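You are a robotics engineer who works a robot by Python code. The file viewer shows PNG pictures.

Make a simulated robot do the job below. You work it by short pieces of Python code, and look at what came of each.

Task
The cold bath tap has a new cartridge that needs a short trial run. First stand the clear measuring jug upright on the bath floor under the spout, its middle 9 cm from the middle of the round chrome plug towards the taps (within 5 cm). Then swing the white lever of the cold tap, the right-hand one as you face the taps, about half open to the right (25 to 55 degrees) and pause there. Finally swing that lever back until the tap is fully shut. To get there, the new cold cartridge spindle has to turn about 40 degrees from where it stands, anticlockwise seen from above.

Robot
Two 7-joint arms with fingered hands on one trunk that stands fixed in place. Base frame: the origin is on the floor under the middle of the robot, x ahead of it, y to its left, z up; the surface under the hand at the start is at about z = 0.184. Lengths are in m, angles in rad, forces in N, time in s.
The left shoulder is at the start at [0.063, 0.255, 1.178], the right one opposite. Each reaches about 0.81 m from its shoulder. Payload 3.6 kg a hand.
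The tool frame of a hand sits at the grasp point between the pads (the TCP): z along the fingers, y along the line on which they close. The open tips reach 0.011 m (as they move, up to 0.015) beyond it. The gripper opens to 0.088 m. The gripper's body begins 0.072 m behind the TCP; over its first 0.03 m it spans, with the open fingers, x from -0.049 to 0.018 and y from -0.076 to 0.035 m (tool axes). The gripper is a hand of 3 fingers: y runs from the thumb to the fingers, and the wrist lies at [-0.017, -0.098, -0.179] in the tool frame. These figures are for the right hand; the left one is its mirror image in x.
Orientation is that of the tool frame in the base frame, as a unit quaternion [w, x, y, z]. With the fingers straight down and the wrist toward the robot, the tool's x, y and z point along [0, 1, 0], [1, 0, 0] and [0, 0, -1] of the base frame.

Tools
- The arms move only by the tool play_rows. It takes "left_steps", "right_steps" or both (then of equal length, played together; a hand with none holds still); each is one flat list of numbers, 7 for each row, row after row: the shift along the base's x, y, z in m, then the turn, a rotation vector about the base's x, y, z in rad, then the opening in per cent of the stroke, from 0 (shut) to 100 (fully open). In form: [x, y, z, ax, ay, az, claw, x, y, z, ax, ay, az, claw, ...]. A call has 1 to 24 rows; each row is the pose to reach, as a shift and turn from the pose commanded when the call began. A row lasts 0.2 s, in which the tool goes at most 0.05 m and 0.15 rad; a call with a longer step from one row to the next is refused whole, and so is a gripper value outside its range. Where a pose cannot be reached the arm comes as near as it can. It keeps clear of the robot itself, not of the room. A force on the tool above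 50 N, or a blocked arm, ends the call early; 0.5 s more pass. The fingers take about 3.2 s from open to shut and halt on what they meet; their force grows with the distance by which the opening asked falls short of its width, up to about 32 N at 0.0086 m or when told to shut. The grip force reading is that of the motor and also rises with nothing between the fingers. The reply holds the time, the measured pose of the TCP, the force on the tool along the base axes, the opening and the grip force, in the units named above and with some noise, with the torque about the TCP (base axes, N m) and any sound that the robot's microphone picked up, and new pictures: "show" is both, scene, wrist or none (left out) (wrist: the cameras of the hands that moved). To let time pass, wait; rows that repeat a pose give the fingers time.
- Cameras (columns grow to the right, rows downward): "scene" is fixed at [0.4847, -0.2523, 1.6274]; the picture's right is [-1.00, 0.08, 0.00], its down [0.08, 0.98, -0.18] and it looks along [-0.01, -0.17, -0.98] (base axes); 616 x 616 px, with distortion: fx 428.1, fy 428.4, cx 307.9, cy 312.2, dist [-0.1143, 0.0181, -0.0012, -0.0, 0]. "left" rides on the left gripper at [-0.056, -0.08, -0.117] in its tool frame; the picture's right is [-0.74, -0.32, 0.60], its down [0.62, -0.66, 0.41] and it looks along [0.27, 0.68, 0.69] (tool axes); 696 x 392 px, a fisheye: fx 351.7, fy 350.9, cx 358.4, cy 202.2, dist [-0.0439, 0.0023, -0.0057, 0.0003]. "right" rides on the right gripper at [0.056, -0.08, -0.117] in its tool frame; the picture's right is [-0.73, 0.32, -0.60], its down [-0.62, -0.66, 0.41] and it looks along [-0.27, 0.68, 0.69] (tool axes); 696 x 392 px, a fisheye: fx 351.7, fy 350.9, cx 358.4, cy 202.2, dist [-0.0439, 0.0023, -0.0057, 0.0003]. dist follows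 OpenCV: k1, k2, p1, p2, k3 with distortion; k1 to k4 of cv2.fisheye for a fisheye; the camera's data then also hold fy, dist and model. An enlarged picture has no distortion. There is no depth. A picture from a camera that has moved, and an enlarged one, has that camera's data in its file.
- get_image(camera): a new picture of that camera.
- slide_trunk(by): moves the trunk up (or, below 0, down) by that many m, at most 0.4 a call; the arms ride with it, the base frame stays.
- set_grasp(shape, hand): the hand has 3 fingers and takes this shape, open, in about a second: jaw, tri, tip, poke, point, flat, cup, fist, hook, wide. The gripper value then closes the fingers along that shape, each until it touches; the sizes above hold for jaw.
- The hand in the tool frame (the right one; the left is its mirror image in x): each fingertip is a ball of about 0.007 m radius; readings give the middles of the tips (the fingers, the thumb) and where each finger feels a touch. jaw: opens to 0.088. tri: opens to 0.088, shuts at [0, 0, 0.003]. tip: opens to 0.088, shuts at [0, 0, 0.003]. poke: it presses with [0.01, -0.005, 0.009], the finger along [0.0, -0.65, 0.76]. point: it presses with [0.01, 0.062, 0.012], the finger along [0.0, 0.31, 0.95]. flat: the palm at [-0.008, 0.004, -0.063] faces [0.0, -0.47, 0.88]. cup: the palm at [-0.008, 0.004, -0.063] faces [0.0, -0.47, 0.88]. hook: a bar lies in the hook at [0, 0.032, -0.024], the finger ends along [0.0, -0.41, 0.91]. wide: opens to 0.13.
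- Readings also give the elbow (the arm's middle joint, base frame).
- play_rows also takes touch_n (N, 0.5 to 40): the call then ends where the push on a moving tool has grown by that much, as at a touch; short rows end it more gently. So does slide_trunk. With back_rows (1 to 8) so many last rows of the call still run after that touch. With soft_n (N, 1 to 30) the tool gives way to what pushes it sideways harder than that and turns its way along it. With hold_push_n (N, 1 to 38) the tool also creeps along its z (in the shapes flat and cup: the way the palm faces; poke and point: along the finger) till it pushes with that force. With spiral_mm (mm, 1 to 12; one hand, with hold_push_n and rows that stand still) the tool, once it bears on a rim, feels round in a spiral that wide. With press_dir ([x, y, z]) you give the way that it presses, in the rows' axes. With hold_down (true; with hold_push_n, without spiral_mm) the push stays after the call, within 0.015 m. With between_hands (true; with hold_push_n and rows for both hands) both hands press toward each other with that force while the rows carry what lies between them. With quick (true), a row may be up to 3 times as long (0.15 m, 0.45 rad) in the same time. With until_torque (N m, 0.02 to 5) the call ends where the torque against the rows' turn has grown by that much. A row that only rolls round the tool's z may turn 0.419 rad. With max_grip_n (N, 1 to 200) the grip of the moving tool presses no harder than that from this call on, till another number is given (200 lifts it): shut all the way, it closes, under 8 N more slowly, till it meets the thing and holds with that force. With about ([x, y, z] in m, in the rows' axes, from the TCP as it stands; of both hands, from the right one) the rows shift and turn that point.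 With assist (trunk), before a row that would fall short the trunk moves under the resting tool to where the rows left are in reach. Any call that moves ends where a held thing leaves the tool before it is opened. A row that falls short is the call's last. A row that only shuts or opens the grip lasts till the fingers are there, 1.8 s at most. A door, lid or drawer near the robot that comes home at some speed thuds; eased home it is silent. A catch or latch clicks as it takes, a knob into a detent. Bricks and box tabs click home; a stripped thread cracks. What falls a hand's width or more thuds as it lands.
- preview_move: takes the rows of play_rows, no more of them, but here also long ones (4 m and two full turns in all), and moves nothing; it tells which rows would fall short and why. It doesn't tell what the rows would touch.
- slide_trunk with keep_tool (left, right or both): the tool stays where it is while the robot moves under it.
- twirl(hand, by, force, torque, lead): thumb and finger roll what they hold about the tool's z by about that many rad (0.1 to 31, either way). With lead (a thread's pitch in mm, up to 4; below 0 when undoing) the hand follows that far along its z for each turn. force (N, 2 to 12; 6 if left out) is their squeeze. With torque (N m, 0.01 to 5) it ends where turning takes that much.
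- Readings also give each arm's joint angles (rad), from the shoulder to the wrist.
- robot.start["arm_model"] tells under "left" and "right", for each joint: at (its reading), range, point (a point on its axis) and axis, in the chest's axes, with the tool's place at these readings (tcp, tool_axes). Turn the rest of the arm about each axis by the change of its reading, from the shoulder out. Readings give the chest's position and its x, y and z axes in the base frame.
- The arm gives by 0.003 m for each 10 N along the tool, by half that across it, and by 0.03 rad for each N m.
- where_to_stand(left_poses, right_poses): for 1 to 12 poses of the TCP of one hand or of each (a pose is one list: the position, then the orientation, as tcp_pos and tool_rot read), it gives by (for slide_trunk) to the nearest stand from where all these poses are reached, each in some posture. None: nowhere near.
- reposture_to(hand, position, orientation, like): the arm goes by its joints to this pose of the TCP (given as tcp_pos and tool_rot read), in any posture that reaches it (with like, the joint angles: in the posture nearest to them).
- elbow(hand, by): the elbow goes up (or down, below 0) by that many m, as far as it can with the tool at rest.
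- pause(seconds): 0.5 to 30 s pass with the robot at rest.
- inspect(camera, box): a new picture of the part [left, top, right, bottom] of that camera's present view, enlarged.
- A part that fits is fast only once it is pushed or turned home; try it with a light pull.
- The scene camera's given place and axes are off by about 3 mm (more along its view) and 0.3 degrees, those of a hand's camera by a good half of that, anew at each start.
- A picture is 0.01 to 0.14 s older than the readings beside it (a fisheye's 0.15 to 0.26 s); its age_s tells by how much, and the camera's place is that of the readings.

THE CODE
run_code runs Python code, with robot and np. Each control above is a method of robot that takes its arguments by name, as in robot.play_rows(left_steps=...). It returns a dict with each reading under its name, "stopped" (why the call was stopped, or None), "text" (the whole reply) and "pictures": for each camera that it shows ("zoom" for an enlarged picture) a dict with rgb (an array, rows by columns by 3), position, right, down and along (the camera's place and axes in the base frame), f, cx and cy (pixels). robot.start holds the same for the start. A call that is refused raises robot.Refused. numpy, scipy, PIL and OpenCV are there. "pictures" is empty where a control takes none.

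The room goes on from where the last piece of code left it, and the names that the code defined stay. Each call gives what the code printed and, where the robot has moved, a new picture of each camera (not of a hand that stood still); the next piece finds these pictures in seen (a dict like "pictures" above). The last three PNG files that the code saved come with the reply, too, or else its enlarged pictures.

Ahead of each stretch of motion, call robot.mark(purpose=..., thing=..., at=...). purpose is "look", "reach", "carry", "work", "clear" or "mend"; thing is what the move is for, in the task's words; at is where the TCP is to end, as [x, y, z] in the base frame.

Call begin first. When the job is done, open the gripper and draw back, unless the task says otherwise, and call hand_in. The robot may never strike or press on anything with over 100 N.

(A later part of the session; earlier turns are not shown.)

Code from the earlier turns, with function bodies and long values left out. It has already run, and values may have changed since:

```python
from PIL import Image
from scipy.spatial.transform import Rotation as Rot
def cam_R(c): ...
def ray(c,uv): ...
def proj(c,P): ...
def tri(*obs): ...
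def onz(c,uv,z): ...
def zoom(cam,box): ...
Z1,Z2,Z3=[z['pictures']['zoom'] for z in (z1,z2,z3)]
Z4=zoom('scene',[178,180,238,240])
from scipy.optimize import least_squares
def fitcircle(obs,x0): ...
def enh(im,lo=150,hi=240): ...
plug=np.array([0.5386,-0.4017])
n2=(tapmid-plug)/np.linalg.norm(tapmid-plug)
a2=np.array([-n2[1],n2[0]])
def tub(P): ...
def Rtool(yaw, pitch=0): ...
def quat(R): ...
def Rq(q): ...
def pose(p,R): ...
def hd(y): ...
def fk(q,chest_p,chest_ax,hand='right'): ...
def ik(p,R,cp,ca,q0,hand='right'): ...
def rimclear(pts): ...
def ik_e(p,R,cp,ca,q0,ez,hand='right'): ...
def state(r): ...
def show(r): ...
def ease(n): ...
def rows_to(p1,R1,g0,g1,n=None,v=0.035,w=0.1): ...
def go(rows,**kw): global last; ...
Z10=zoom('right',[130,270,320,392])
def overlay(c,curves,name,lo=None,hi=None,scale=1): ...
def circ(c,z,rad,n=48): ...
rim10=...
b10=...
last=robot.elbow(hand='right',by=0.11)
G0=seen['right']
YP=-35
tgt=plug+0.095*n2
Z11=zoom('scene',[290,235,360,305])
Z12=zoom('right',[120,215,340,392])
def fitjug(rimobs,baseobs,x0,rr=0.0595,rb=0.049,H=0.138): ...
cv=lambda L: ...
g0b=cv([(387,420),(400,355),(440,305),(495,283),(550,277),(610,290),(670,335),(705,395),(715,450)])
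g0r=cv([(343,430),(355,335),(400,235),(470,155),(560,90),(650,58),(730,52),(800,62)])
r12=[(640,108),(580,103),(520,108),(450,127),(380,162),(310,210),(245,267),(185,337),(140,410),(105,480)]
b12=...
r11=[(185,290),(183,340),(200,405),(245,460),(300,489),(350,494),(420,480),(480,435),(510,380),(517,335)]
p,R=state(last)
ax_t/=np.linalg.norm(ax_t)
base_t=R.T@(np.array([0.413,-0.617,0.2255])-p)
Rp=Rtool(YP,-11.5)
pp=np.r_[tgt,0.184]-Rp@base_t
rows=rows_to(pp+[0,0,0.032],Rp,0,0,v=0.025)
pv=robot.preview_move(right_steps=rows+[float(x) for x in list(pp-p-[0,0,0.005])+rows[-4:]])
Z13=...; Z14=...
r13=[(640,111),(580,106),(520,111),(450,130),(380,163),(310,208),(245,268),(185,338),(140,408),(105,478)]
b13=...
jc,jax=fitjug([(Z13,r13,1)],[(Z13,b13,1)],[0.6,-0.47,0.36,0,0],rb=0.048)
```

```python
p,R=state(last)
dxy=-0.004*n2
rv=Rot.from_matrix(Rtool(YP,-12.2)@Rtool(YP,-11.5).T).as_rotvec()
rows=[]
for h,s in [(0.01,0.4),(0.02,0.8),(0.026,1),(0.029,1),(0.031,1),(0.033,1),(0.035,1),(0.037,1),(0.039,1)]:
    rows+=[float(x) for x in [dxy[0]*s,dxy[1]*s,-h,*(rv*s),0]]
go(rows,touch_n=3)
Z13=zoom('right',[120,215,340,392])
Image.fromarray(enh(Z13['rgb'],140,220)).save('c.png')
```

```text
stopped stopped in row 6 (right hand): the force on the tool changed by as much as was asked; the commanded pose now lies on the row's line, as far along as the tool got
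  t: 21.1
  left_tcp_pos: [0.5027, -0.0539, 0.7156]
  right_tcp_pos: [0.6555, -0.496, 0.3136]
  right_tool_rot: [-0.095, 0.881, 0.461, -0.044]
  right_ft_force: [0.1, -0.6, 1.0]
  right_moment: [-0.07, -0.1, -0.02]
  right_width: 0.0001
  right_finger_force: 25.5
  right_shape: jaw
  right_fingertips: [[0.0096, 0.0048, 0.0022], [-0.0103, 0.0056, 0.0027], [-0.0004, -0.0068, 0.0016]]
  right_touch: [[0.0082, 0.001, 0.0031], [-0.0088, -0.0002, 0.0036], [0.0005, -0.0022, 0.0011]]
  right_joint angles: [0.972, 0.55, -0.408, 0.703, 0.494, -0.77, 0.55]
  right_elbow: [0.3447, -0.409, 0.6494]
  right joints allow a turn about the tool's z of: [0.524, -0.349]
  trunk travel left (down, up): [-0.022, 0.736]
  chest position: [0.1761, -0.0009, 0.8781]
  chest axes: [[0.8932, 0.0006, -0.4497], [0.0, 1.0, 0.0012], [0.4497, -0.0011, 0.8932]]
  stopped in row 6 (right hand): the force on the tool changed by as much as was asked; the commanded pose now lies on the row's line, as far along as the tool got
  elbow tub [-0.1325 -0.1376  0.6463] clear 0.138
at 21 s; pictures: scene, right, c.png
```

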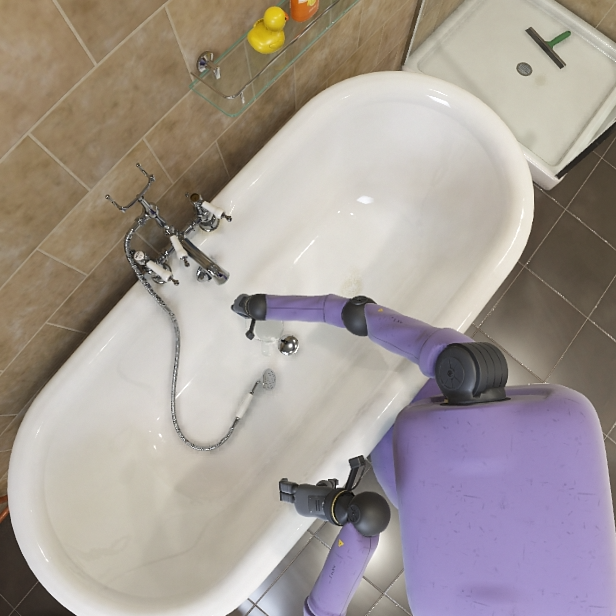

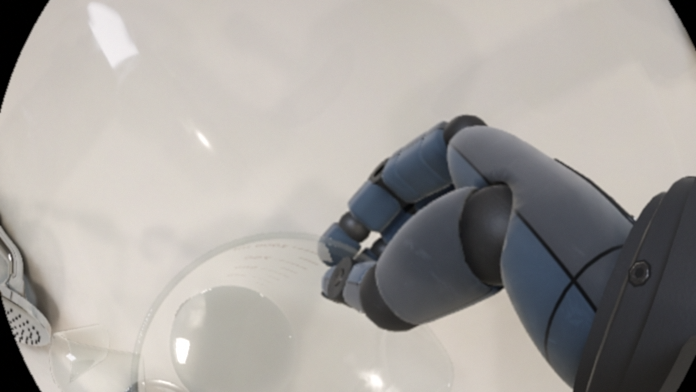

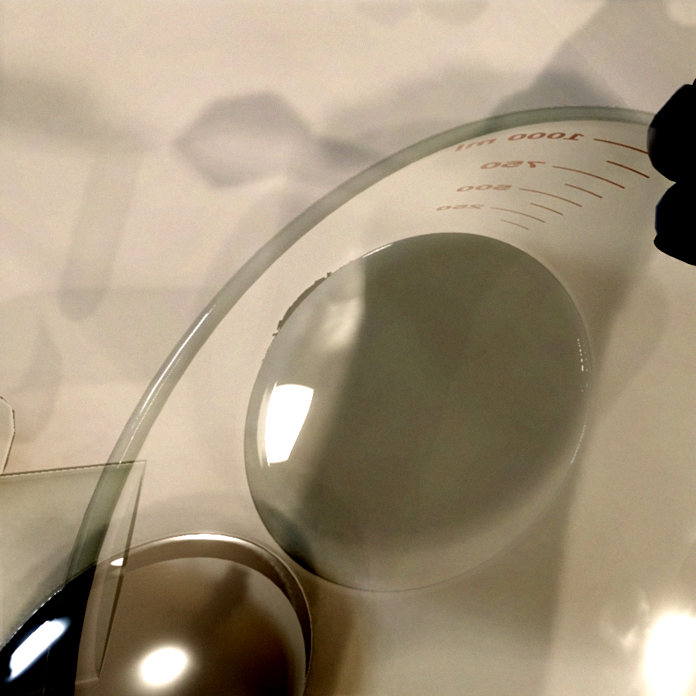

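```python
def untub(n,a,z): return np.r_[plug+n*n2+a*a2,z]
p_out=untub(0.07,-0.13,0.50)
robot.mark(purpose='clear',thing='clear measuring jug',at=[float(x) for x in p_out])
go([0,0,0,0,0,0,15, 0,0,0,0,0,0,38])
p,R=state(last)
def bez(P,n):
    P=[np.array(x,float) for x in P];out=[]
    for t in ease(n):
        Q=P
        while len(Q)>1: Q=[a*(1-t)+b*t for a,b in zip(Q[:-1],Q[1:])]
        out.append(Q[0])
    return out
pts_=bez([p,p+[0,0,0.09],p+[0,0,0.10],p_out],10)
rv=Rot.from_matrix(Rtool(-35,0)@R.T).as_rotvec()
rows=[]
for P,s in zip(pts_,ease(10)):
    rows+=[float(x) for x in [*(P-p),*(rv*s),38]];print(tub(P))
go(rows)
Z14=zoom('scene',[225,275,315,365])
Image.fromarray(enh(Z14['rgb'],150,240)).save('b.png')
```

```text
stopped None
  t: 23.3
  left_tcp_pos: [0.5026, -0.0539, 0.7157]
  right_tcp_pos: [0.6553, -0.4953, 0.3148]
  right_tool_rot: [-0.096, 0.881, 0.461, -0.045]
  right_ft_force: [1.2, 1.0, -0.1]
  right_mean force: [-0.16, 0.04, -0.04]
  right_moment: [0.01, -0.03, 0.01]
  right_width: 0.0326
  right_finger_force: 0.1
  right_shape: jaw
  right_fingertips: [[0.0101, 0.0235, 0.0032], [-0.0095, 0.0241, 0.003], [-0.0004, -0.025, 0.002]]
  right_joint angles: [0.967, 0.552, -0.408, 0.714, 0.494, -0.775, 0.553]
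  right_elbow: [0.3465, -0.4073, 0.6489]
  right joints allow a turn about the tool's z of: [0.524, -0.349]
  trunk travel left (down, up): [-0.022, 0.736]
  chest position: [0.1761, -0.0009, 0.8781]
  chest axes: [[0.8932, 0.0006, -0.4497], [0.0, 1.0, 0.0012], [0.4497, -0.0011, 0.8932]]
  elbow tub [-0.133  -0.1389  0.6458] clear 0.138
[0.1488 0.0151 0.3311]
[0.1486 0.0146 0.3508]
[0.1475 0.0126 0.3711]
[0.1446 0.0074 0.3906]
[ 0.139  -0.003   0.4092]
[ 0.1297 -0.0202  0.4275]
[ 0.1166 -0.0442  0.4464]
[ 0.1008 -0.0734  0.4658]
[ 0.0842 -0.1039  0.4845]
[ 0.07 -0.13  0.5 ]
stopped None
  t: 26.5
  left_tcp_pos: [0.5025, -0.054, 0.7157]
  right_tcp_pos: [0.4987, -0.5421, 0.4992]
  right_tool_rot: [0.0, 0.888, 0.46, -0.001]
  right_ft_force: [-0.1, -1.3, -0.5]
  right_moment: [-0.02, -0.01, 0.0]
  right_width: 0.0326
  right_finger_force: 0.2
  right_shape: jaw
  right_fingertips: [[0.0101, 0.0235, 0.0032], [-0.0095, 0.0241, 0.003], [-0.0004, -0.025, 0.002]]
  right_joint angles: [-0.166, 1.023, 0.349, 1.991, 0.494, -1.037, 0.979]
  right_elbow: [0.1206, -0.5283, 0.7312]
  right joints allow a turn about the tool's z of: [1.222, -0.698]
  trunk travel left (down, up): [-0.022, 0.736]
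  chest position: [0.1761, -0.0026, 0.8791]
  chest axes: [[0.8934, 0.0006, -0.4493], [0.0001, 1.0, 0.0015], [0.4493, -0.0014, 0.8934]]
  elbow tub [-0.2081 -0.3805  0.7312] clear 0.15
at 26 s; pictures: scene, right, b.png
```

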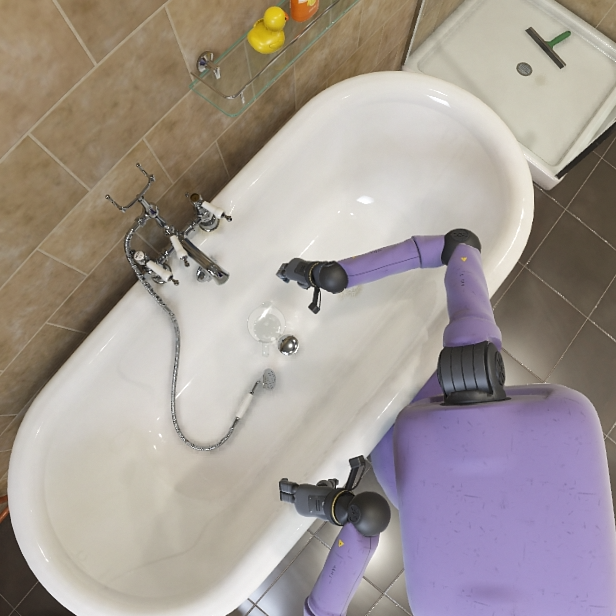

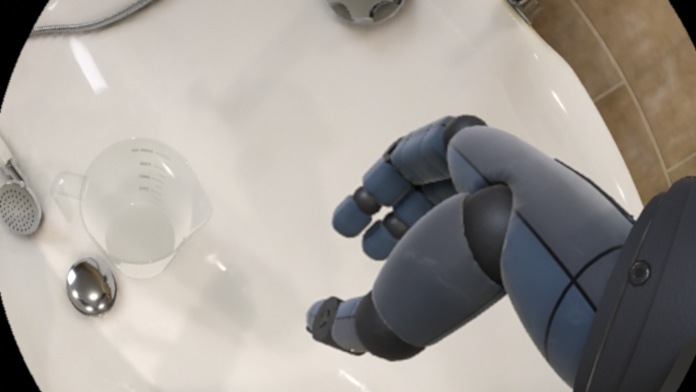

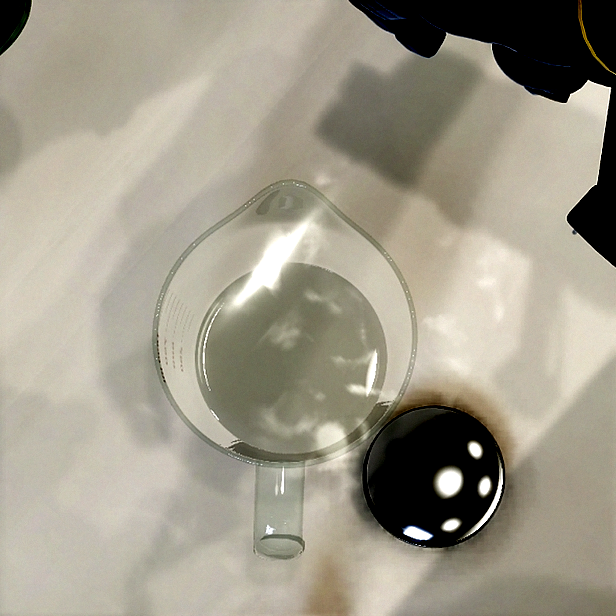

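```python
r14=[(153,340),(160,290),(185,248),(385,250),(408,290),(417,335),(408,385),(375,432),(330,459),(280,466),(230,453),(190,425),(163,385)]
b14=[(198,355),(210,310),(245,272),(290,261),(340,277),(372,315),(382,360),(368,405),(215,412)]
jc,jax=fitjug([(Z14,r14,1)],[(Z14,b14,1)],[0.6,-0.47,0.33,0,0],rb=0.048)
print(tub(jc),tub(jc-0.141*jax))
Z15=zoom('right',[40,120,230,330])
Image.fromarray(enh(Z15['rgb'],150,240)).save('c.png')
Z16=zoom('scene',[185,186,209,210])
Image.fromarray(np.clip(Z16['rgb'].astype(float)*2.2,0,255).astype(np.uint8)).save('a.png')
Z17=zoom('scene',[178,180,238,240])
Image.fromarray(Z17['rgb']).save('b.png')
hub=np.array([0.7012,-0.6862])
print(tub(np.r_[hub,0.741]))
for yaw,pitch in [(-36,0),(-36,30),(-126,0),(54,0)]:
    ps=[pose(np.r_[hub+0.055*hd(143.8+d),0.741],Rtool(yaw+d,pitch)) for d in (0,25,50)]
    print(yaw,pitch,robot.where_to_stand(right_poses=ps)['text'])
```

```text
rim c [ 0.5967 -0.4596  0.3097] axis [-0.0745  0.0776  0.9942] tilt 6.2 base [ 0.6072 -0.4705  0.1695] res 0.0021217592830120174
[ 0.082  -0.0005  0.3097] [ 0.0972 -0.0009  0.1695]
[ 0.3154 -0.0888  0.741 ]
-36 0 by: None
-36 30 by: None
-126 0 by: None
54 0 by: None
at 26 s; pictures: scene, c.png, a.png, b.png
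```

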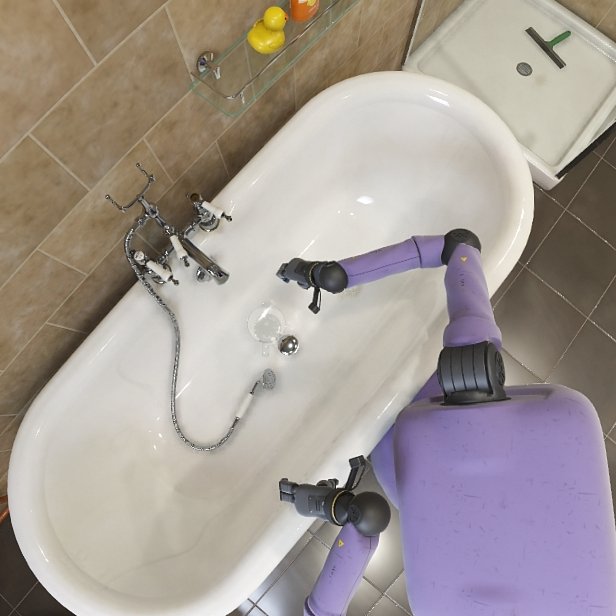

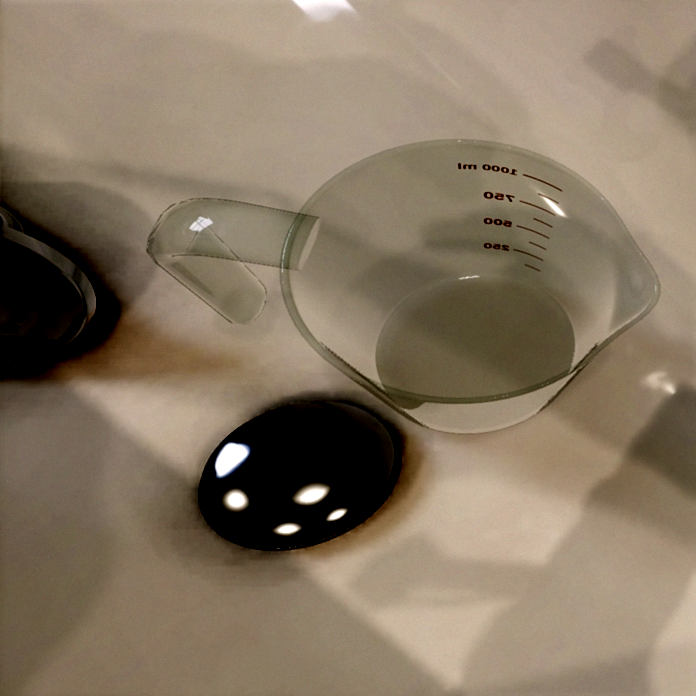

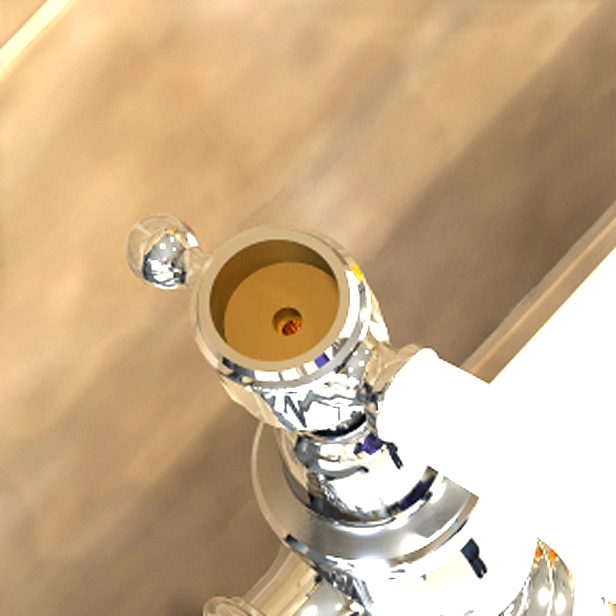

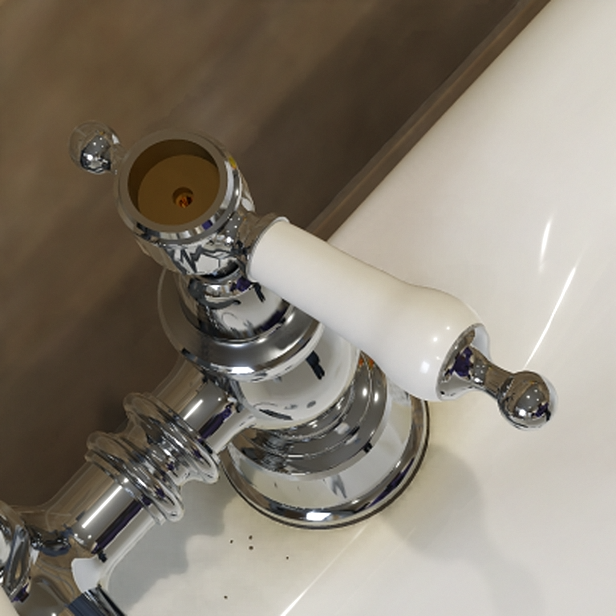

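```python
r15=[(281,270),(287,230),(315,190),(360,160),(410,144),(465,139),(520,147),(565,168),(605,203),(570,376),(520,396),(465,403),(410,398),(360,380),(315,346),(290,310)]
b15=[(376,355),(385,322),(420,290),(470,276),(520,281),(558,305),(574,340),(385,390)]
jc,jax=fitjug([(Z15,r15,1)],[(Z15,b15,1)],[0.6,-0.47,0.33,0,0],rb=0.048)
print(tub(jc),tub(jc-0.141*jax))
jc,jax=fitjug([(Z14,r14,1),(Z15,r15,1)],[(Z14,b14,1),(Z15,b15,1)],[0.6,-0.47,0.33,0,0],rb=0.048)
print(tub(jc),tub(jc-0.141*jax))
print(tri((Z14,(435,477)),(Z15,(300,474))))
```

```text
rim c [ 0.6025 -0.4565  0.3288] axis [-0.0605  0.0715  0.9956] tilt 5.4 base [ 0.6111 -0.4665  0.1885] res 0.0014895088890522212
[0.084  0.0058 0.3288] [0.0971 0.0046 0.1885]
rim c [ 0.5965 -0.4569  0.3377] axis [-0.0634  0.0668  0.9957] tilt 5.3 base [ 0.6055 -0.4663  0.1973] res 0.0035837140358304723
[0.08   0.0013 0.3377] [0.093  0.0008 0.1973]
(array([ 0.5394, -0.4013,  0.2046]), [0.0024082246578787025, 0.0024082246578785355])
at 26 s; pictures: none, as the robot has not moved
```

```python
Za=zoom('scene',[268,245,348,320])
Zb=zoom('scene',[272,460,352,540])
Zc=zoom('right',[300,100,560,370])
```

```text
at 26 s; pictures: 060_zoom.png, 061_zoom.png, 062_zoom.png
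```

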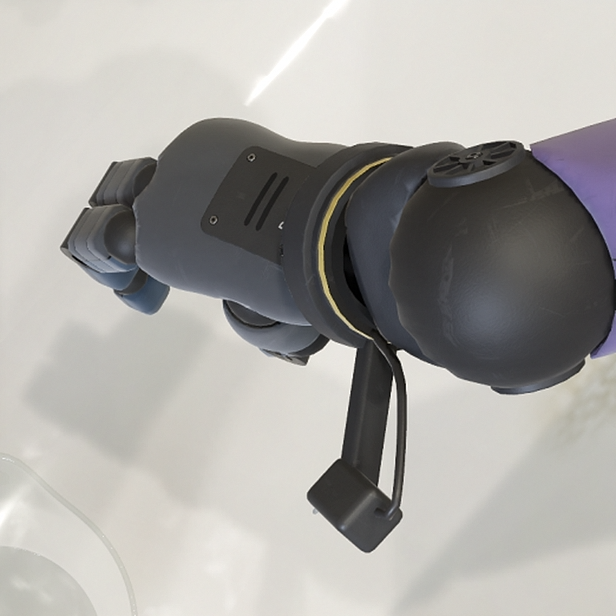

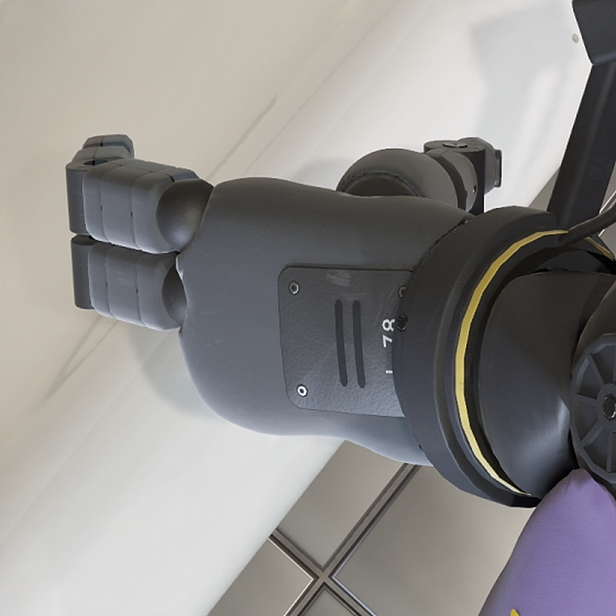

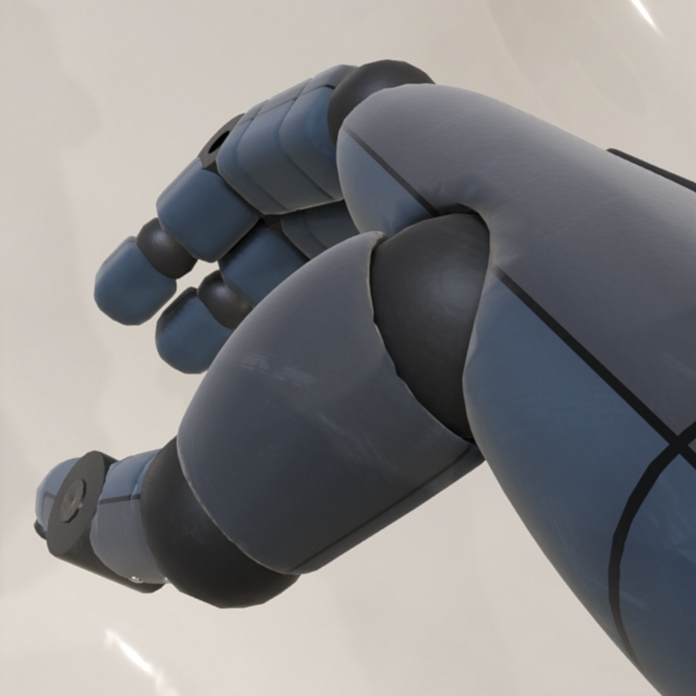

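```python
zl=0.741
bb=onz(Z4,(95,147),zl);be=onz(Z4,(527,400),zl);u=(be-bb)/np.linalg.norm(be-bb);th0=np.degrees(np.arctan2(u[1],u[0]));print(th0,bb,be)
hc=onz(Z4,(177,183),0.7535);print(hc)
for uv in [(283,222),(252,283),(370,268),(340,333),(410,285),(378,358),(455,298),(410,395),(482,325),(440,400),(527,400),(95,147)]:
    P=onz(Z4,uv,zl)-hc;print(uv,round(P[:2]@u[:2],4),round(u[0]*P[1]-u[1]*P[0],4))
def Rlev(psi,tau):
    z=np.r_[hd(psi)*np.sin(np.radians(tau)),-np.cos(np.radians(tau))];y=np.r_[hd(psi-90),0];x=np.cross(y,z)
    return np.array([x,y,z]).T
def chest(x,z,deg):
    th=np.radians(deg);return np.array([x,0,z]),[[np.cos(th),0,-np.sin(th)],[0,1,0],[np.sin(th),0,np.cos(th)]]
for name,(cp,ca) in {'0':chest(0.047,1.179,6.6),'-0.1':chest(0.082,1.08,11.9),'-0.15':chest(0.102,1.03,15)}.items():
  for tau in (30,40):
    q=np.array(last['right_joint angles'])
    for d in (0,20,42):
        P=np.r_[hub+0.052*hd(143.8+d),0.746];R=Rlev(-36.2+d,tau)
        q,e=ik(P,R,cp,ca,q);_,_,pts=fk(q,cp,ca)
        print(name,tau,d,q.round(2),round(e,4),'wrist',tub(pts[5]).round(3),'cam',tub(P+R@[0.056,-0.08,-0.117]).round(3),'elbow',tub(pts[3]).round(3))
for tau in (30,40):
    ps=[pose(np.r_[hub+0.052*hd(143.8+d),0.746],Rlev(-36.2+d,tau)) for d in (-5,0,25,50)]
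    print(robot.where_to_stand(right_poses=ps)['text'])
for P in [(0.7296,-0.5406,0.7253),(0.6695,-0.5282,0.6347),(0.7435,-0.6587,0.9086),(0.8019,-0.6016,0.9072)]: print(tub(P))
```

```text
143.95932653034524 [ 0.7205 -0.7013  0.741 ] [ 0.627  -0.6333  0.741 ]
[ 0.6994 -0.685   0.7535]
(283, 222) 0.0193 0.0078
(252, 283) 0.0215 -0.0079
(370, 268) 0.042 0.0087
(340, 333) 0.0448 -0.0076
(410, 285) 0.0519 0.01
(378, 358) 0.0553 -0.0081
(455, 298) 0.0621 0.0126
(410, 395) 0.0661 -0.0117
(482, 325) 0.0708 0.0104
(440, 400) 0.0725 -0.0092
(527, 400) 0.089 0.0008
(95, 147) -0.0267 0.0008
0 30 0 [ 1.1   0.43 -0.29  0.2  -0.36 -0.98  2.37] 0.0772 wrist [ 0.074 -0.052  0.92 ] cam [ 0.242 -0.019  0.875] elbow [-0.174 -0.136  1.044]
0 30 20 [ 1.06  0.5  -0.28  0.19 -0.29 -0.71  2.07] 0.053 wrist [ 0.082 -0.096  0.911] cam [ 0.223 -0.048  0.875] elbow [-0.17  -0.159  1.039]
0 30 42 [ 1.02  0.58 -0.18  0.19  0.   -0.43  1.47] 0.0502 wrist [ 0.092 -0.153  0.91 ] cam [ 0.214 -0.085  0.875] elbow [-0.165 -0.188  1.038]
0 40 0 [ 1.07  0.42 -0.34  0.2  -0.45 -0.9   2.58] 0.0673 wrist [ 0.063 -0.052  0.901] cam [ 0.22  -0.022  0.872] elbow [-0.18  -0.136  1.033]
0 40 20 [ 1.02  0.5  -0.34  0.19 -0.38 -0.59  2.32] 0.0431 wrist [ 0.073 -0.103  0.891] cam [ 0.203 -0.058  0.872] elbow [-0.175 -0.162  1.029]
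0 40 42 [ 0.97  0.6  -0.28  0.19  0.11 -0.27  1.6 ] 0.0448 wrist [ 0.084 -0.168  0.891] cam [ 0.2   -0.103  0.872] elbow [-0.169 -0.196  1.029]
-0.1 30 0 [ 1.33  0.47 -0.3   0.21 -0.34 -1.14  2.24] 0.0178 wrist [ 0.129 -0.023  0.896] cam [ 0.242 -0.019  0.875] elbow [-0.134 -0.11   0.982]
-0.1 30 20 [ 1.11  0.61 -0.25  0.55 -0.14 -1.03  1.87] 0.0001 wrist [ 0.132 -0.077  0.893] cam [ 0.223 -0.048  0.875] elbow [-0.138 -0.169  0.939]
-0.1 30 42 [ 1.02  0.72 -0.19  0.6   0.22 -0.78  1.35] 0.0001 wrist [ 0.141 -0.146  0.893] cam [ 0.214 -0.085  0.875] elbow [-0.138 -0.212  0.936]
-0.1 40 0 [ 1.27  0.46 -0.32  0.25 -0.43 -1.06  2.43] 0.0041 wrist [ 0.119 -0.02   0.873] cam [ 0.22  -0.022  0.872] elbow [-0.139 -0.112  0.965]
-0.1 40 20 [ 0.94  0.66 -0.26  0.77 -0.13 -0.98  2.06] 0.0001 wrist [ 0.111 -0.088  0.872] cam [ 0.203 -0.058  0.872] elbow [-0.153 -0.202  0.91 ]
-0.1 40 42 [ 0.89  0.8  -0.28  0.73  0.33 -0.64  1.54] 0.0001 wrist [ 0.125 -0.165  0.872] cam [ 0.2   -0.103  0.872] elbow [-0.149 -0.244  0.922]
-0.15 30 0 [ 1.27  0.52 -0.16  0.57 -0.37 -1.38  2.09] 0.0005 wrist [ 0.146 -0.015  0.893] cam [ 0.242 -0.019  0.875] elbow [-0.122 -0.123  0.906]
-0.15 30 20 [ 1.02  0.66 -0.09  0.93 -0.12 -1.27  1.75] 0.0001 wrist [ 0.132 -0.077  0.893] cam [ 0.223 -0.048  0.875] elbow [-0.134 -0.189  0.867]
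-0.15 30 42 [ 0.93  0.78 -0.03  0.94  0.23 -1.01  1.32] 0.0 wrist [ 0.141 -0.146  0.893] cam [ 0.214 -0.085  0.875] elbow [-0.135 -0.232  0.871]
-0.15 40 0 [ 1.1   0.52 -0.08  0.81 -0.45 -1.36  2.2 ] 0.0003 wrist [ 0.123 -0.018  0.872] cam [ 0.22  -0.022  0.872] elbow [-0.139 -0.142  0.866]
-0.15 40 20 [ 0.87  0.66 -0.02  1.07 -0.16 -1.17  1.89] 0.0 wrist [ 0.111 -0.088  0.872] cam [ 0.203 -0.058  0.872] elbow [-0.151 -0.209  0.843]
-0.15 40 42 [ 0.79  0.81  0.01  1.03  0.29 -0.86  1.44] 0.0001 wrist [ 0.125 -0.165  0.872] cam [ 0.2   -0.103  0.872] elbow [-0.149 -0.256  0.857]
by: 0.0
by: 0.0
[0.2336 0.0349 0.7253]
[0.182  0.0016 0.6347]
[ 0.3263 -0.0395  0.9086]
[0.3279 0.0421 0.9072]
at 26 s; pictures: scene
```

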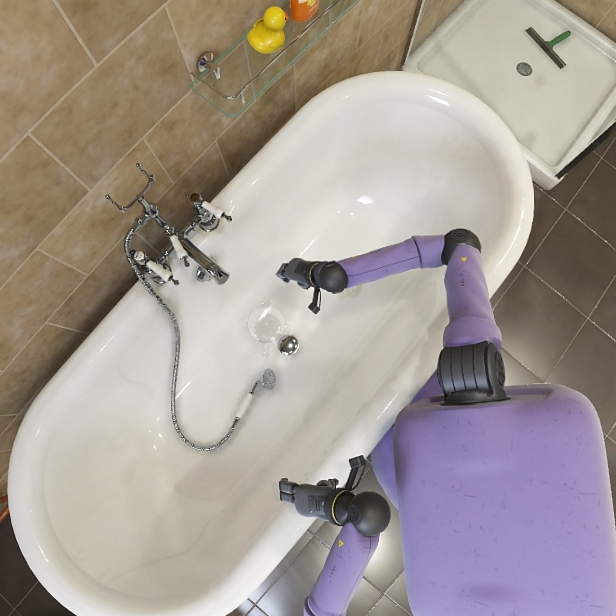

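```python
TAU=35;TH0=143.9;RG=0.052
pl=np.r_[hub+RG*hd(TH0),0.746];Rl=Rlev(TH0-180,TAU)
robot.mark(purpose='reach',thing='white lever of the cold tap',at=[float(x) for x in pl])
last=robot.slide_trunk(by=0.13);show(last)
p,R=state(last)
pre=pl-0.06*Rl[:,2]
rv=Rot.from_matrix(Rl@R.T).as_rotvec();print(np.linalg.norm(rv))
N=16
pts_=bez([p,p+[0,0,0.17],pre-0.08*Rl[:,2],pre],N)
rows=[]
for P,s in zip(pts_,ease(N)):
    rows+=[float(x) for x in [*(P-p),*(rv*s),38+12*s]];print(tub(P))
pv=robot.preview_move(right_steps=rows);print(pv['text'])
if 'every row is in reach' in pv['text']: go(rows)
```

```text
stopped None
  t: 28.6
  left_tcp_pos: [0.5043, -0.0549, 0.8443]
  right_tcp_pos: [0.4968, -0.5426, 0.6273]
  right_tool_rot: [-0.001, 0.888, 0.461, -0.002]
  right_ft_force: [1.0, -0.3, 0.5]
  right_moment: [0.0, -0.03, -0.03]
  right_width: 0.0326
  right_finger_force: 0.1
  right_shape: jaw
  right_fingertips: [[0.0101, 0.0235, 0.0032], [-0.0095, 0.0241, 0.003], [-0.0004, -0.025, 0.002]]
  right_joint angles: [0.094, 0.799, 0.222, 1.806, 0.431, -1.189, 0.684]
  right_elbow: [0.1166, -0.481, 0.7903]
  trunk travel left (down, up): [-0.152, 0.606]
  chest position: [0.1111, -0.0018, 1.0098]
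  chest axes: [[0.9591, 0.0004, -0.283], [0.0, 1.0, 0.0015], [0.283, -0.0014, 0.9591]]
  elbow tub [-0.2449 -0.3545  0.7909] clear 0.194
1.678634451855282
[ 0.0695 -0.1297  0.6457]
[ 0.0713 -0.1293  0.6679]
[ 0.0753 -0.1286  0.6923]
[ 0.0817 -0.1274  0.7175]
[ 0.0909 -0.1257  0.742 ]
[ 0.1028 -0.1235  0.7645]
[ 0.1168 -0.121   0.7839]
[ 0.1324 -0.1181  0.7995]
[ 0.1489 -0.1152  0.8109]
[ 0.1654 -0.1123  0.8178]
[ 0.181  -0.1095  0.8205]
[ 0.1952 -0.1071  0.8193]
[ 0.2073 -0.1051  0.8151]
[ 0.2171 -0.1035  0.8089]
[ 0.2246 -0.1023  0.8019]
[ 0.2299 -0.1015  0.7951]
every row is in reach
right fingertips at the last pose, as now bent (base frame): [[0.624, -0.661, 0.799], [0.611, -0.652, 0.788], [0.646, -0.617, 0.794]]
stopped None
  t: 32.4
  left_tcp_pos: [0.5024, -0.0552, 0.8459]
  right_tcp_pos: [0.6308, -0.6352, 0.7958]
  right_tool_rot: [0.095, 0.907, -0.297, 0.285]
  right_ft_force: [0.2, -0.8, -1.1]
  right_moment: [0.0, -0.01, 0.01]
  right_width: 0.0425
  right_finger_force: 0.0
  right_shape: jaw
  right_fingertips: [[0.0105, 0.0287, 0.0031], [-0.0099, 0.0283, 0.0032], [0.0004, -0.0294, 0.0023]]
  right_joint angles: [1.038, 0.539, 0.035, 1.232, -0.435, -1.702, 1.925]
  right_elbow: [0.3285, -0.4139, 0.8314]
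  right joints allow a turn about the tool's z of: [1.222, -2.094]
  trunk travel left (down, up): [-0.152, 0.606]
  chest position: [0.1112, -0.0016, 1.0102]
  chest axes: [[0.9592, 0.0004, -0.2827], [0.0, 1.0, 0.0013], [0.2827, -0.0012, 0.9592]]
  elbow tub [-0.1376 -0.1546  0.8311] clear 0.271
at 32 s; pictures: scene, right, left
```

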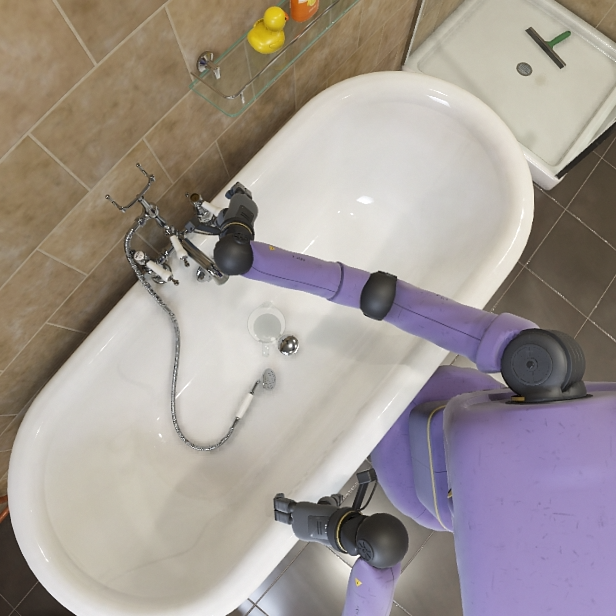

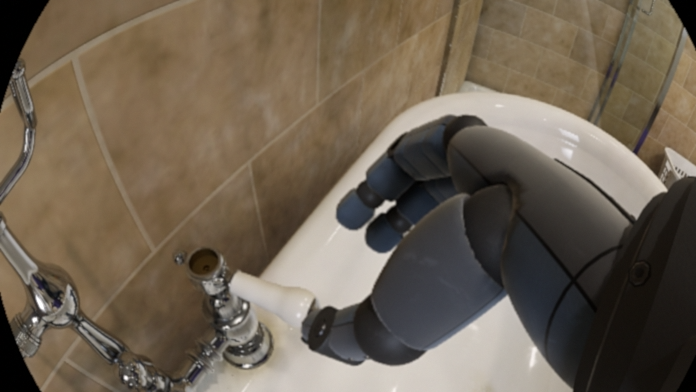

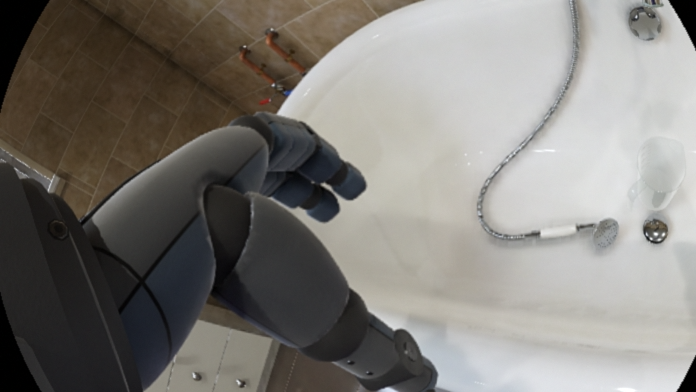

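```python
Z18=zoom('right',[165,225,325,350])
def levpts(th,hub=hub,z=0.741): return np.array([np.r_[hub+r_*hd(th),z] for r_ in (-0.0267,0.02,0.03,0.04,0.052,0.064,0.072,0.089)])
overlay(Z18,[circ(hub,0.7535,0.0105,16),levpts(TH0)],'a.png')
Z19=zoom('right',[170,230,240,300])
Image.fromarray(Z19['rgb']).save('b.png')
Z20=zoom('left',[230,20,330,125])
Image.fromarray(Z20['rgb']).save('c.png')
```

```text
at 32 s; pictures: a.png, b.png, c.png
```

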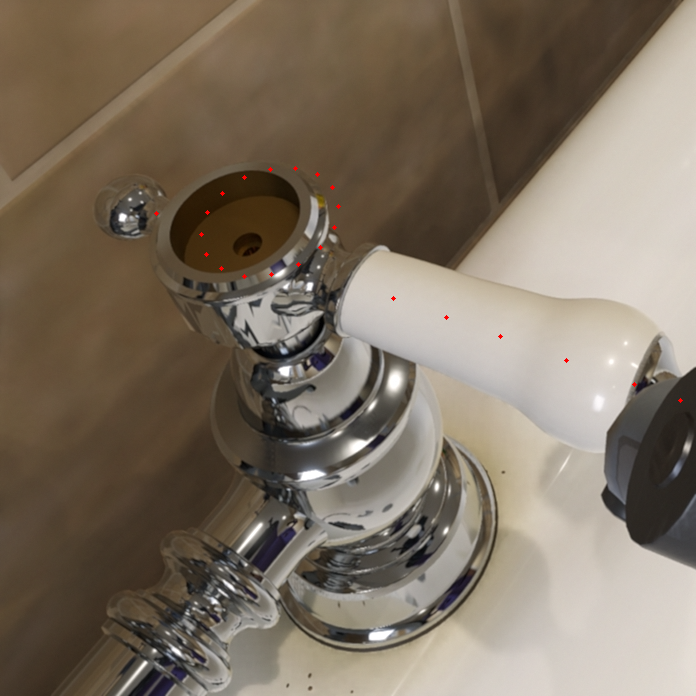

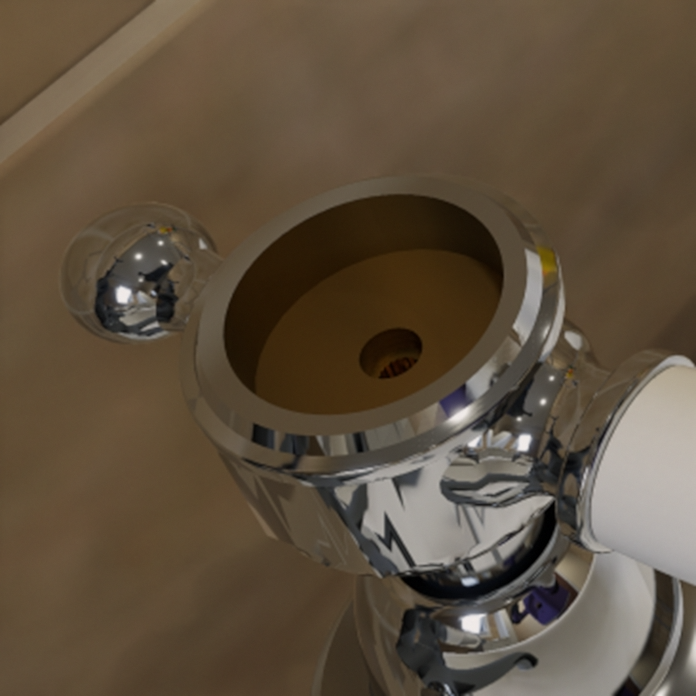

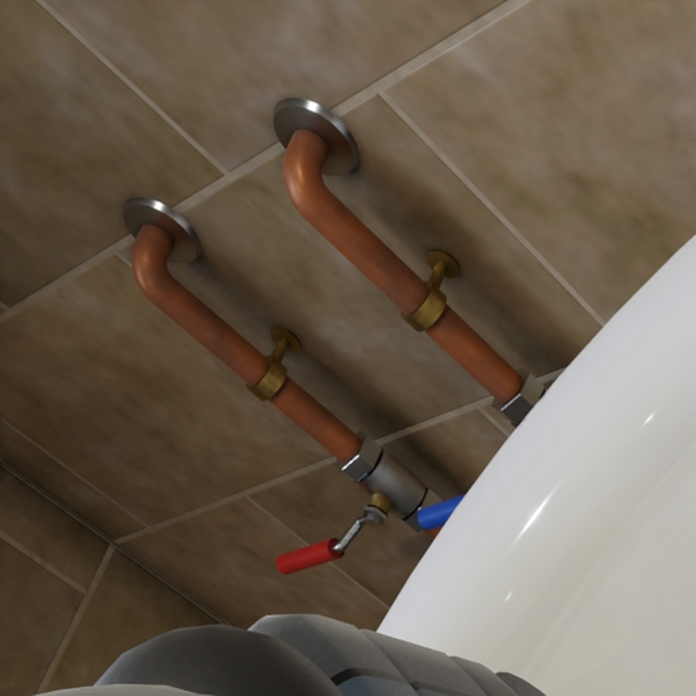

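```python
print('hub',tri((Z4,(177,183)),(Z19,(363,304))),tri((Z3,(603,316)),(Z19,(363,304))))
print('back',tri((Z4,(95,147)),(Z19,(138,273))),tri((Z3,(577,321)),(Z19,(138,273))))
print('spot',tri((Z4,(287,557)),(Z18,(352,689))))
print('bulge',tri((Z4,(432,346)),(Z18,(592,374))))
for z in (0.750,0.753,0.756):
    h=onz(Z19,(363,304),z);b=onz(Z19,(138,273),z-0.0125);e=onz(Z18,(592,374),z-0.0125)
    d=e-b;print(h,b,e,np.degrees(np.arctan2(d[1],d[0])),np.linalg.norm(d))
    print('  radius hand',np.mean([np.linalg.norm(onz(Z19,uv,z)-h) for uv in [(223,340),(503,270),(400,194),(320,414)]]),'scene',np.mean([np.linalg.norm(onz(Z4,uv,z)-onz(Z4,(177,183),z)) for uv in [(128,185),(224,182),(178,139),(174,226)]]), np.linalg.norm(onz(Z4,(432,346),z-0.0125)-onz(Z4,(95,147),z-0.0125)))
p,R=state(last)
tips=np.array(last['right_fingertips'])@R.T+p
Zc=zoom('right',[290,170,430,370]);overlay(Zc,[tips],'a.png')
```

```text
hub (array([ 0.7012, -0.6815,  0.7607]), [0.0034461054721887773, 0.0034461054721890622]) (array([ 0.7079, -0.694 ,  0.7455]), [0.001088370366476809, 0.0010883703664768666])
back (array([ 0.7192, -0.6931,  0.7559]), [0.0026607988985350058, 0.0026607988985348535]) (array([ 0.729 , -0.7108,  0.7336]), [0.0009095562257129502, 0.0009095562257131386])
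spot (array([ 0.7307, -0.6837,  0.5286]), [0.0021596061033344596, 0.0021596061033346803])
bulge (array([ 0.6539, -0.6643,  0.7107]), [0.0029026164439002276, 0.0029026164439003095])
[ 0.7076 -0.6899  0.75  ] [ 0.7283 -0.7072  0.7375] [ 0.6555 -0.6538  0.7375] 143.7587365117656 0.09027163999876783
  radius hand 0.010071822294798423 scene 0.010464835849612199 0.0910120254687455
[ 0.7068 -0.6877  0.753 ] [ 0.7273 -0.7048  0.7405] [ 0.6556 -0.6523  0.7405] 143.75873651176545 0.08882032745859465
  radius hand 0.00989826992900638 scene 0.01042905455539196 0.09070520888665053
[ 0.706  -0.6854  0.756 ] [ 0.7262 -0.7024  0.7435] [ 0.6557 -0.6507  0.7435] 143.7587365117655 0.08736901491842151
  radius hand 0.009724717563214334 scene 0.010393273261171686 0.09039839230455564
at 32 s; pictures: a.png
```

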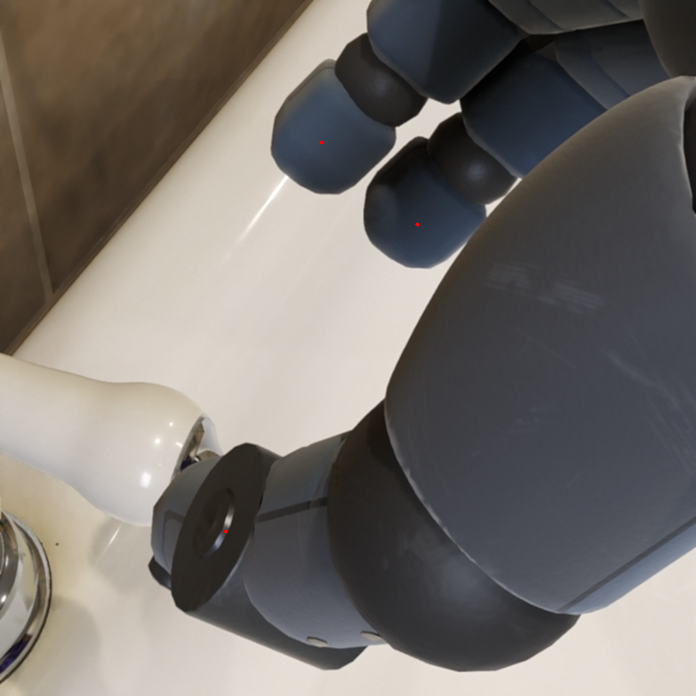

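```python
hub=np.array([0.708,-0.6915]);ZL=0.7355
pl=np.r_[hub+0.053*hd(TH0),ZL+0.007]
robot.mark(purpose='reach',thing='white lever of the cold tap',at=[float(x) for x in pl])
go(rows_to(pl,Rl,50,42,n=5))
Z21=zoom('right',[200,170,400,340])
overlay(Z21,[circ(hub,ZL+0.0125,0.0102,16),levpts(TH0,hub,ZL)],'a.png')
Z22=zoom('scene',[178,180,238,240])
Image.fromarray(Z22['rgb']).save('b.png')
```

```text
stopped None
  t: 34.4
  left_tcp_pos: [0.5025, -0.0552, 0.8459]
  right_tcp_pos: [0.6643, -0.662, 0.7422]
  right_tool_rot: [0.094, 0.907, -0.296, 0.285]
  right_ft_force: [0.2, 0.4, 0.0]
  right_moment: [-0.01, -0.01, 0.01]
  right_width: 0.0369
  right_finger_force: 0.1
  right_shape: jaw
  right_fingertips: [[0.0099, 0.0261, 0.0035], [-0.0098, 0.0258, 0.0035], [0.0003, -0.0279, 0.0022]]
  right_joint angles: [1.166, 0.511, -0.003, 0.826, -0.473, -1.431, 2.049]
  right_elbow: [0.3561, -0.406, 0.8554]
  right joints allow a turn about the tool's z of: [0.349, -2.094]
  trunk travel left (down, up): [-0.152, 0.606]
  chest position: [0.1114, -0.0016, 1.0102]
  chest axes: [[0.9592, 0.0004, -0.2829], [0.0, 1.0, 0.0013], [0.2829, -0.0013, 0.9592]]
  elbow tub [-0.126  -0.1312  0.8554] clear 0.298
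at 34 s; pictures: scene, right, a.png, b.png
```

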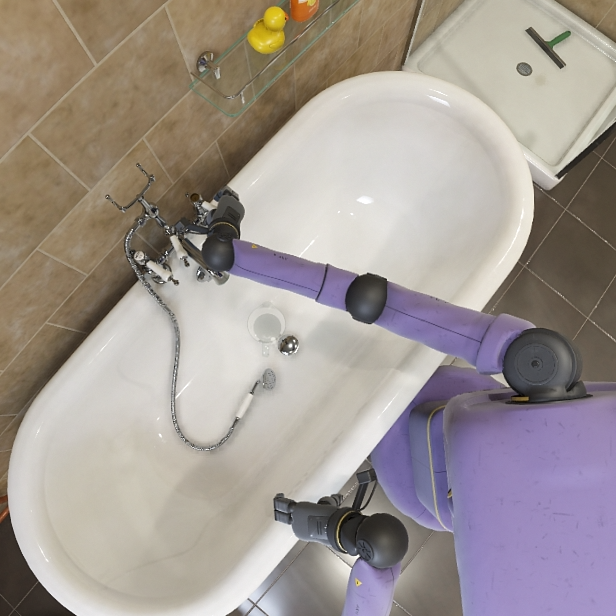

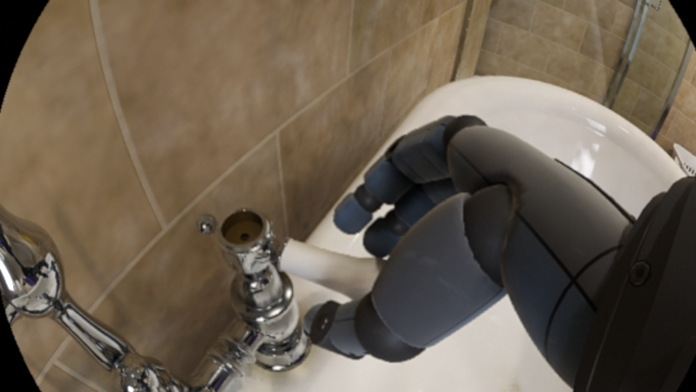

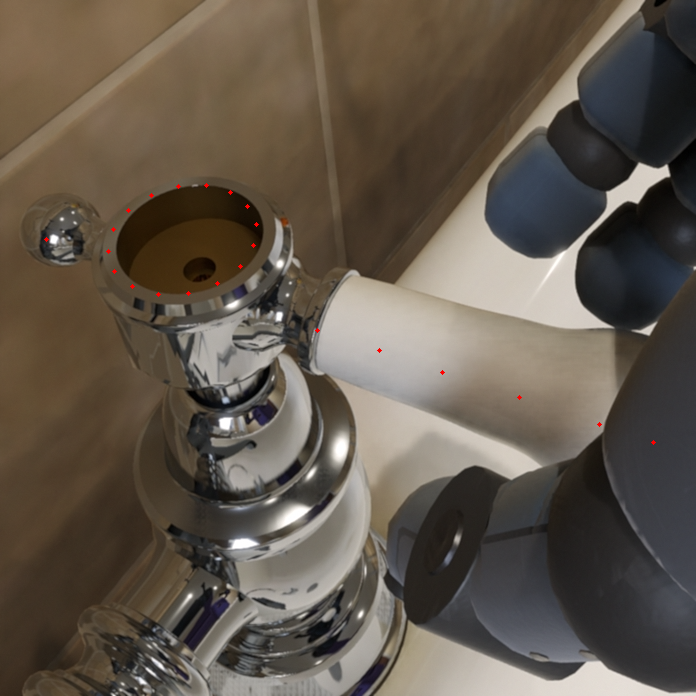

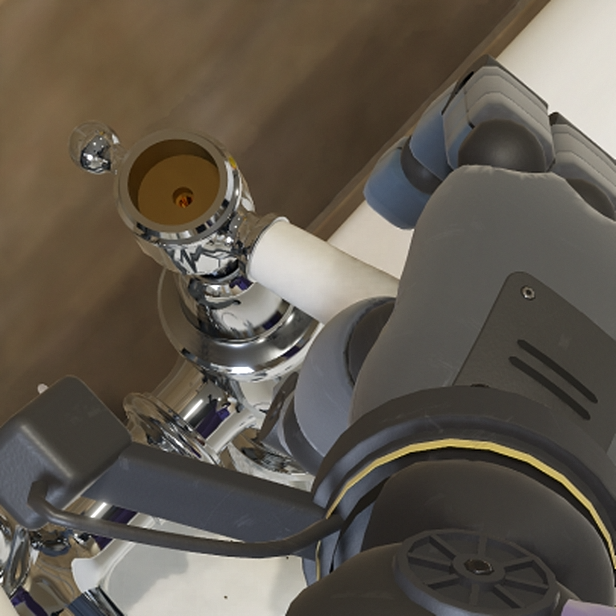

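```python
print('hub',tri((Z21,(190,240)),(Z19,(363,304))))
print('back',tri((Z21,(62,230)),(Z19,(138,273))))
for z in (0.745,0.748,0.751,0.754):
    h=onz(Z21,(190,240),z);b=onz(Z21,(62,230),z-0.0125);e=onz(Z21,(450,358),z-0.0125)
    d=e-b;print(h,b,e,np.degrees(np.arctan2(d[1],d[0])),np.mean([np.linalg.norm(onz(Z21,uv,z)-h) for uv in [(116,255),(263,226),(205,186),(170,294)]]))
p,R=state(last)
tips=np.array(last['right_fingertips'])@R.T+p;print(tips)
print(onz(Z22,(393,195),tips[0][2]))
# lever height from where its axis meets the hub axis
for z in (0.748,0.751):
    h=onz(Z21,(190,240),z)
    for dz in (0.009,0.011,0.0125):
        b=onz(Z21,(62,230),z-dz);e=onz(Z21,(450,358),z-dz);u=(e-b)/np.linalg.norm(e-b);w=h-b
        print(z,dz,round(u[0]*w[1]-u[1]*w[0],4),round(np.linalg.norm(w[:2]),4))
```

```text
hub (array([ 0.7071, -0.6888,  0.7508]), [0.0004641368318947896, 0.0004641368318949211])
back (array([ 0.7258, -0.7021,  0.7432]), [0.0005682733718812519, 0.0005682733718813959])
[ 0.7074 -0.6934  0.745 ] [ 0.728  -0.7114  0.7325] [ 0.6736 -0.6718  0.7325] 143.98549789386465 0.01034851684347485
[ 0.7071 -0.6907  0.748 ] [ 0.7273 -0.7086  0.7355] [ 0.674  -0.6699  0.7355] 143.98549789386473 0.010099754419352888
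[ 0.7068 -0.6881  0.751 ] [ 0.7266 -0.7058  0.7385] [ 0.6745 -0.668   0.7385] 143.9854978938647 0.009850991995230882
[ 0.7065 -0.6855  0.754 ] [ 0.7258 -0.703   0.7415] [ 0.6749 -0.666   0.7415] 143.9854978938647 0.009602229571108902
[[ 0.6571 -0.689   0.745 ]
 [ 0.6442 -0.6793  0.7338]
 [ 0.682  -0.6404  0.7405]]
[ 0.6537 -0.6823  0.745 ]
0.748 0.009 -0.0005 0.0243
0.748 0.011 -0.0017 0.0258
0.748 0.0125 -0.0026 0.027
0.751 0.009 -0.0006 0.0238
0.751 0.011 -0.0018 0.0254
0.751 0.0125 -0.0027 0.0266
at 34 s; pictures: none, as the robot has not moved
```

```python
hub=np.array([0.707,-0.6895]);ZL=0.741;ZT=0.7495
def tcp_from_cam(c,R): return np.array(c['position'])-R@np.array([0.056,-0.08,-0.117])
print(tcp_from_cam(Z21,R),tcp_from_cam(seen['right'],R),p,pl)
p0=(tcp_from_cam(Z21,R)+p+pl)/3
p1=np.r_[hub+0.053*hd(TH0),ZL+0.0055]
pend=np.r_[hub+0.053*hd(TH0+42),p1[2]]
print(p1-p0)
robot.mark(purpose='reach',thing='white lever of the cold tap',at=[float(x) for x in p1])
d=p1-p0
go([float(x) for x in [*(d*0.5),0,0,0,36,*d,0,0,0,30,*d,0,0,0,24]])
Z21b=zoom('right',[200,170,400,340])
Image.fromarray(Z21b['rgb']).save('a.png')
```

```text
[ 0.6638 -0.6607  0.742 ] [ 0.6638 -0.6607  0.742 ] [ 0.6643 -0.662   0.7422] [ 0.6652 -0.6603  0.7425]
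[-0.0003  0.0027  0.0043]
stopped None
  t: 36.0
  left_tcp_pos: [0.5025, -0.055, 0.8459]
  right_tcp_pos: [0.665, -0.6593, 0.747]
  right_tool_rot: [0.095, 0.907, -0.296, 0.284]
  right_ft_force: [-0.7, -1.1, 0.3]
  right_moment: [0.03, 0.05, 0.02]
  right_width: 0.0217
  right_finger_force: 0.0
  right_shape: jaw
  right_fingertips: [[0.0096, 0.0192, 0.0044], [-0.0099, 0.0198, 0.0032], [-0.0012, -0.0215, 0.0042]]
  right_touch: [-, [-0.011, 0.0132, 0.0038], -]
  right_joint angles: [1.168, 0.51, -0.003, 0.843, -0.473, -1.449, 2.04]
  right_elbow: [0.3561, -0.406, 0.8554]
  right joints allow a turn about the tool's z of: [0.349, -2.094]
  trunk travel left (down, up): [-0.152, 0.606]
  chest position: [0.1112, -0.0016, 1.0102]
  chest axes: [[0.9592, 0.0004, -0.2827], [0.0, 1.0, 0.0013], [0.2827, -0.0012, 0.9592]]
  elbow tub [-0.126  -0.1308  0.8558] clear 0.298
at 36 s; pictures: scene, right, a.png
```

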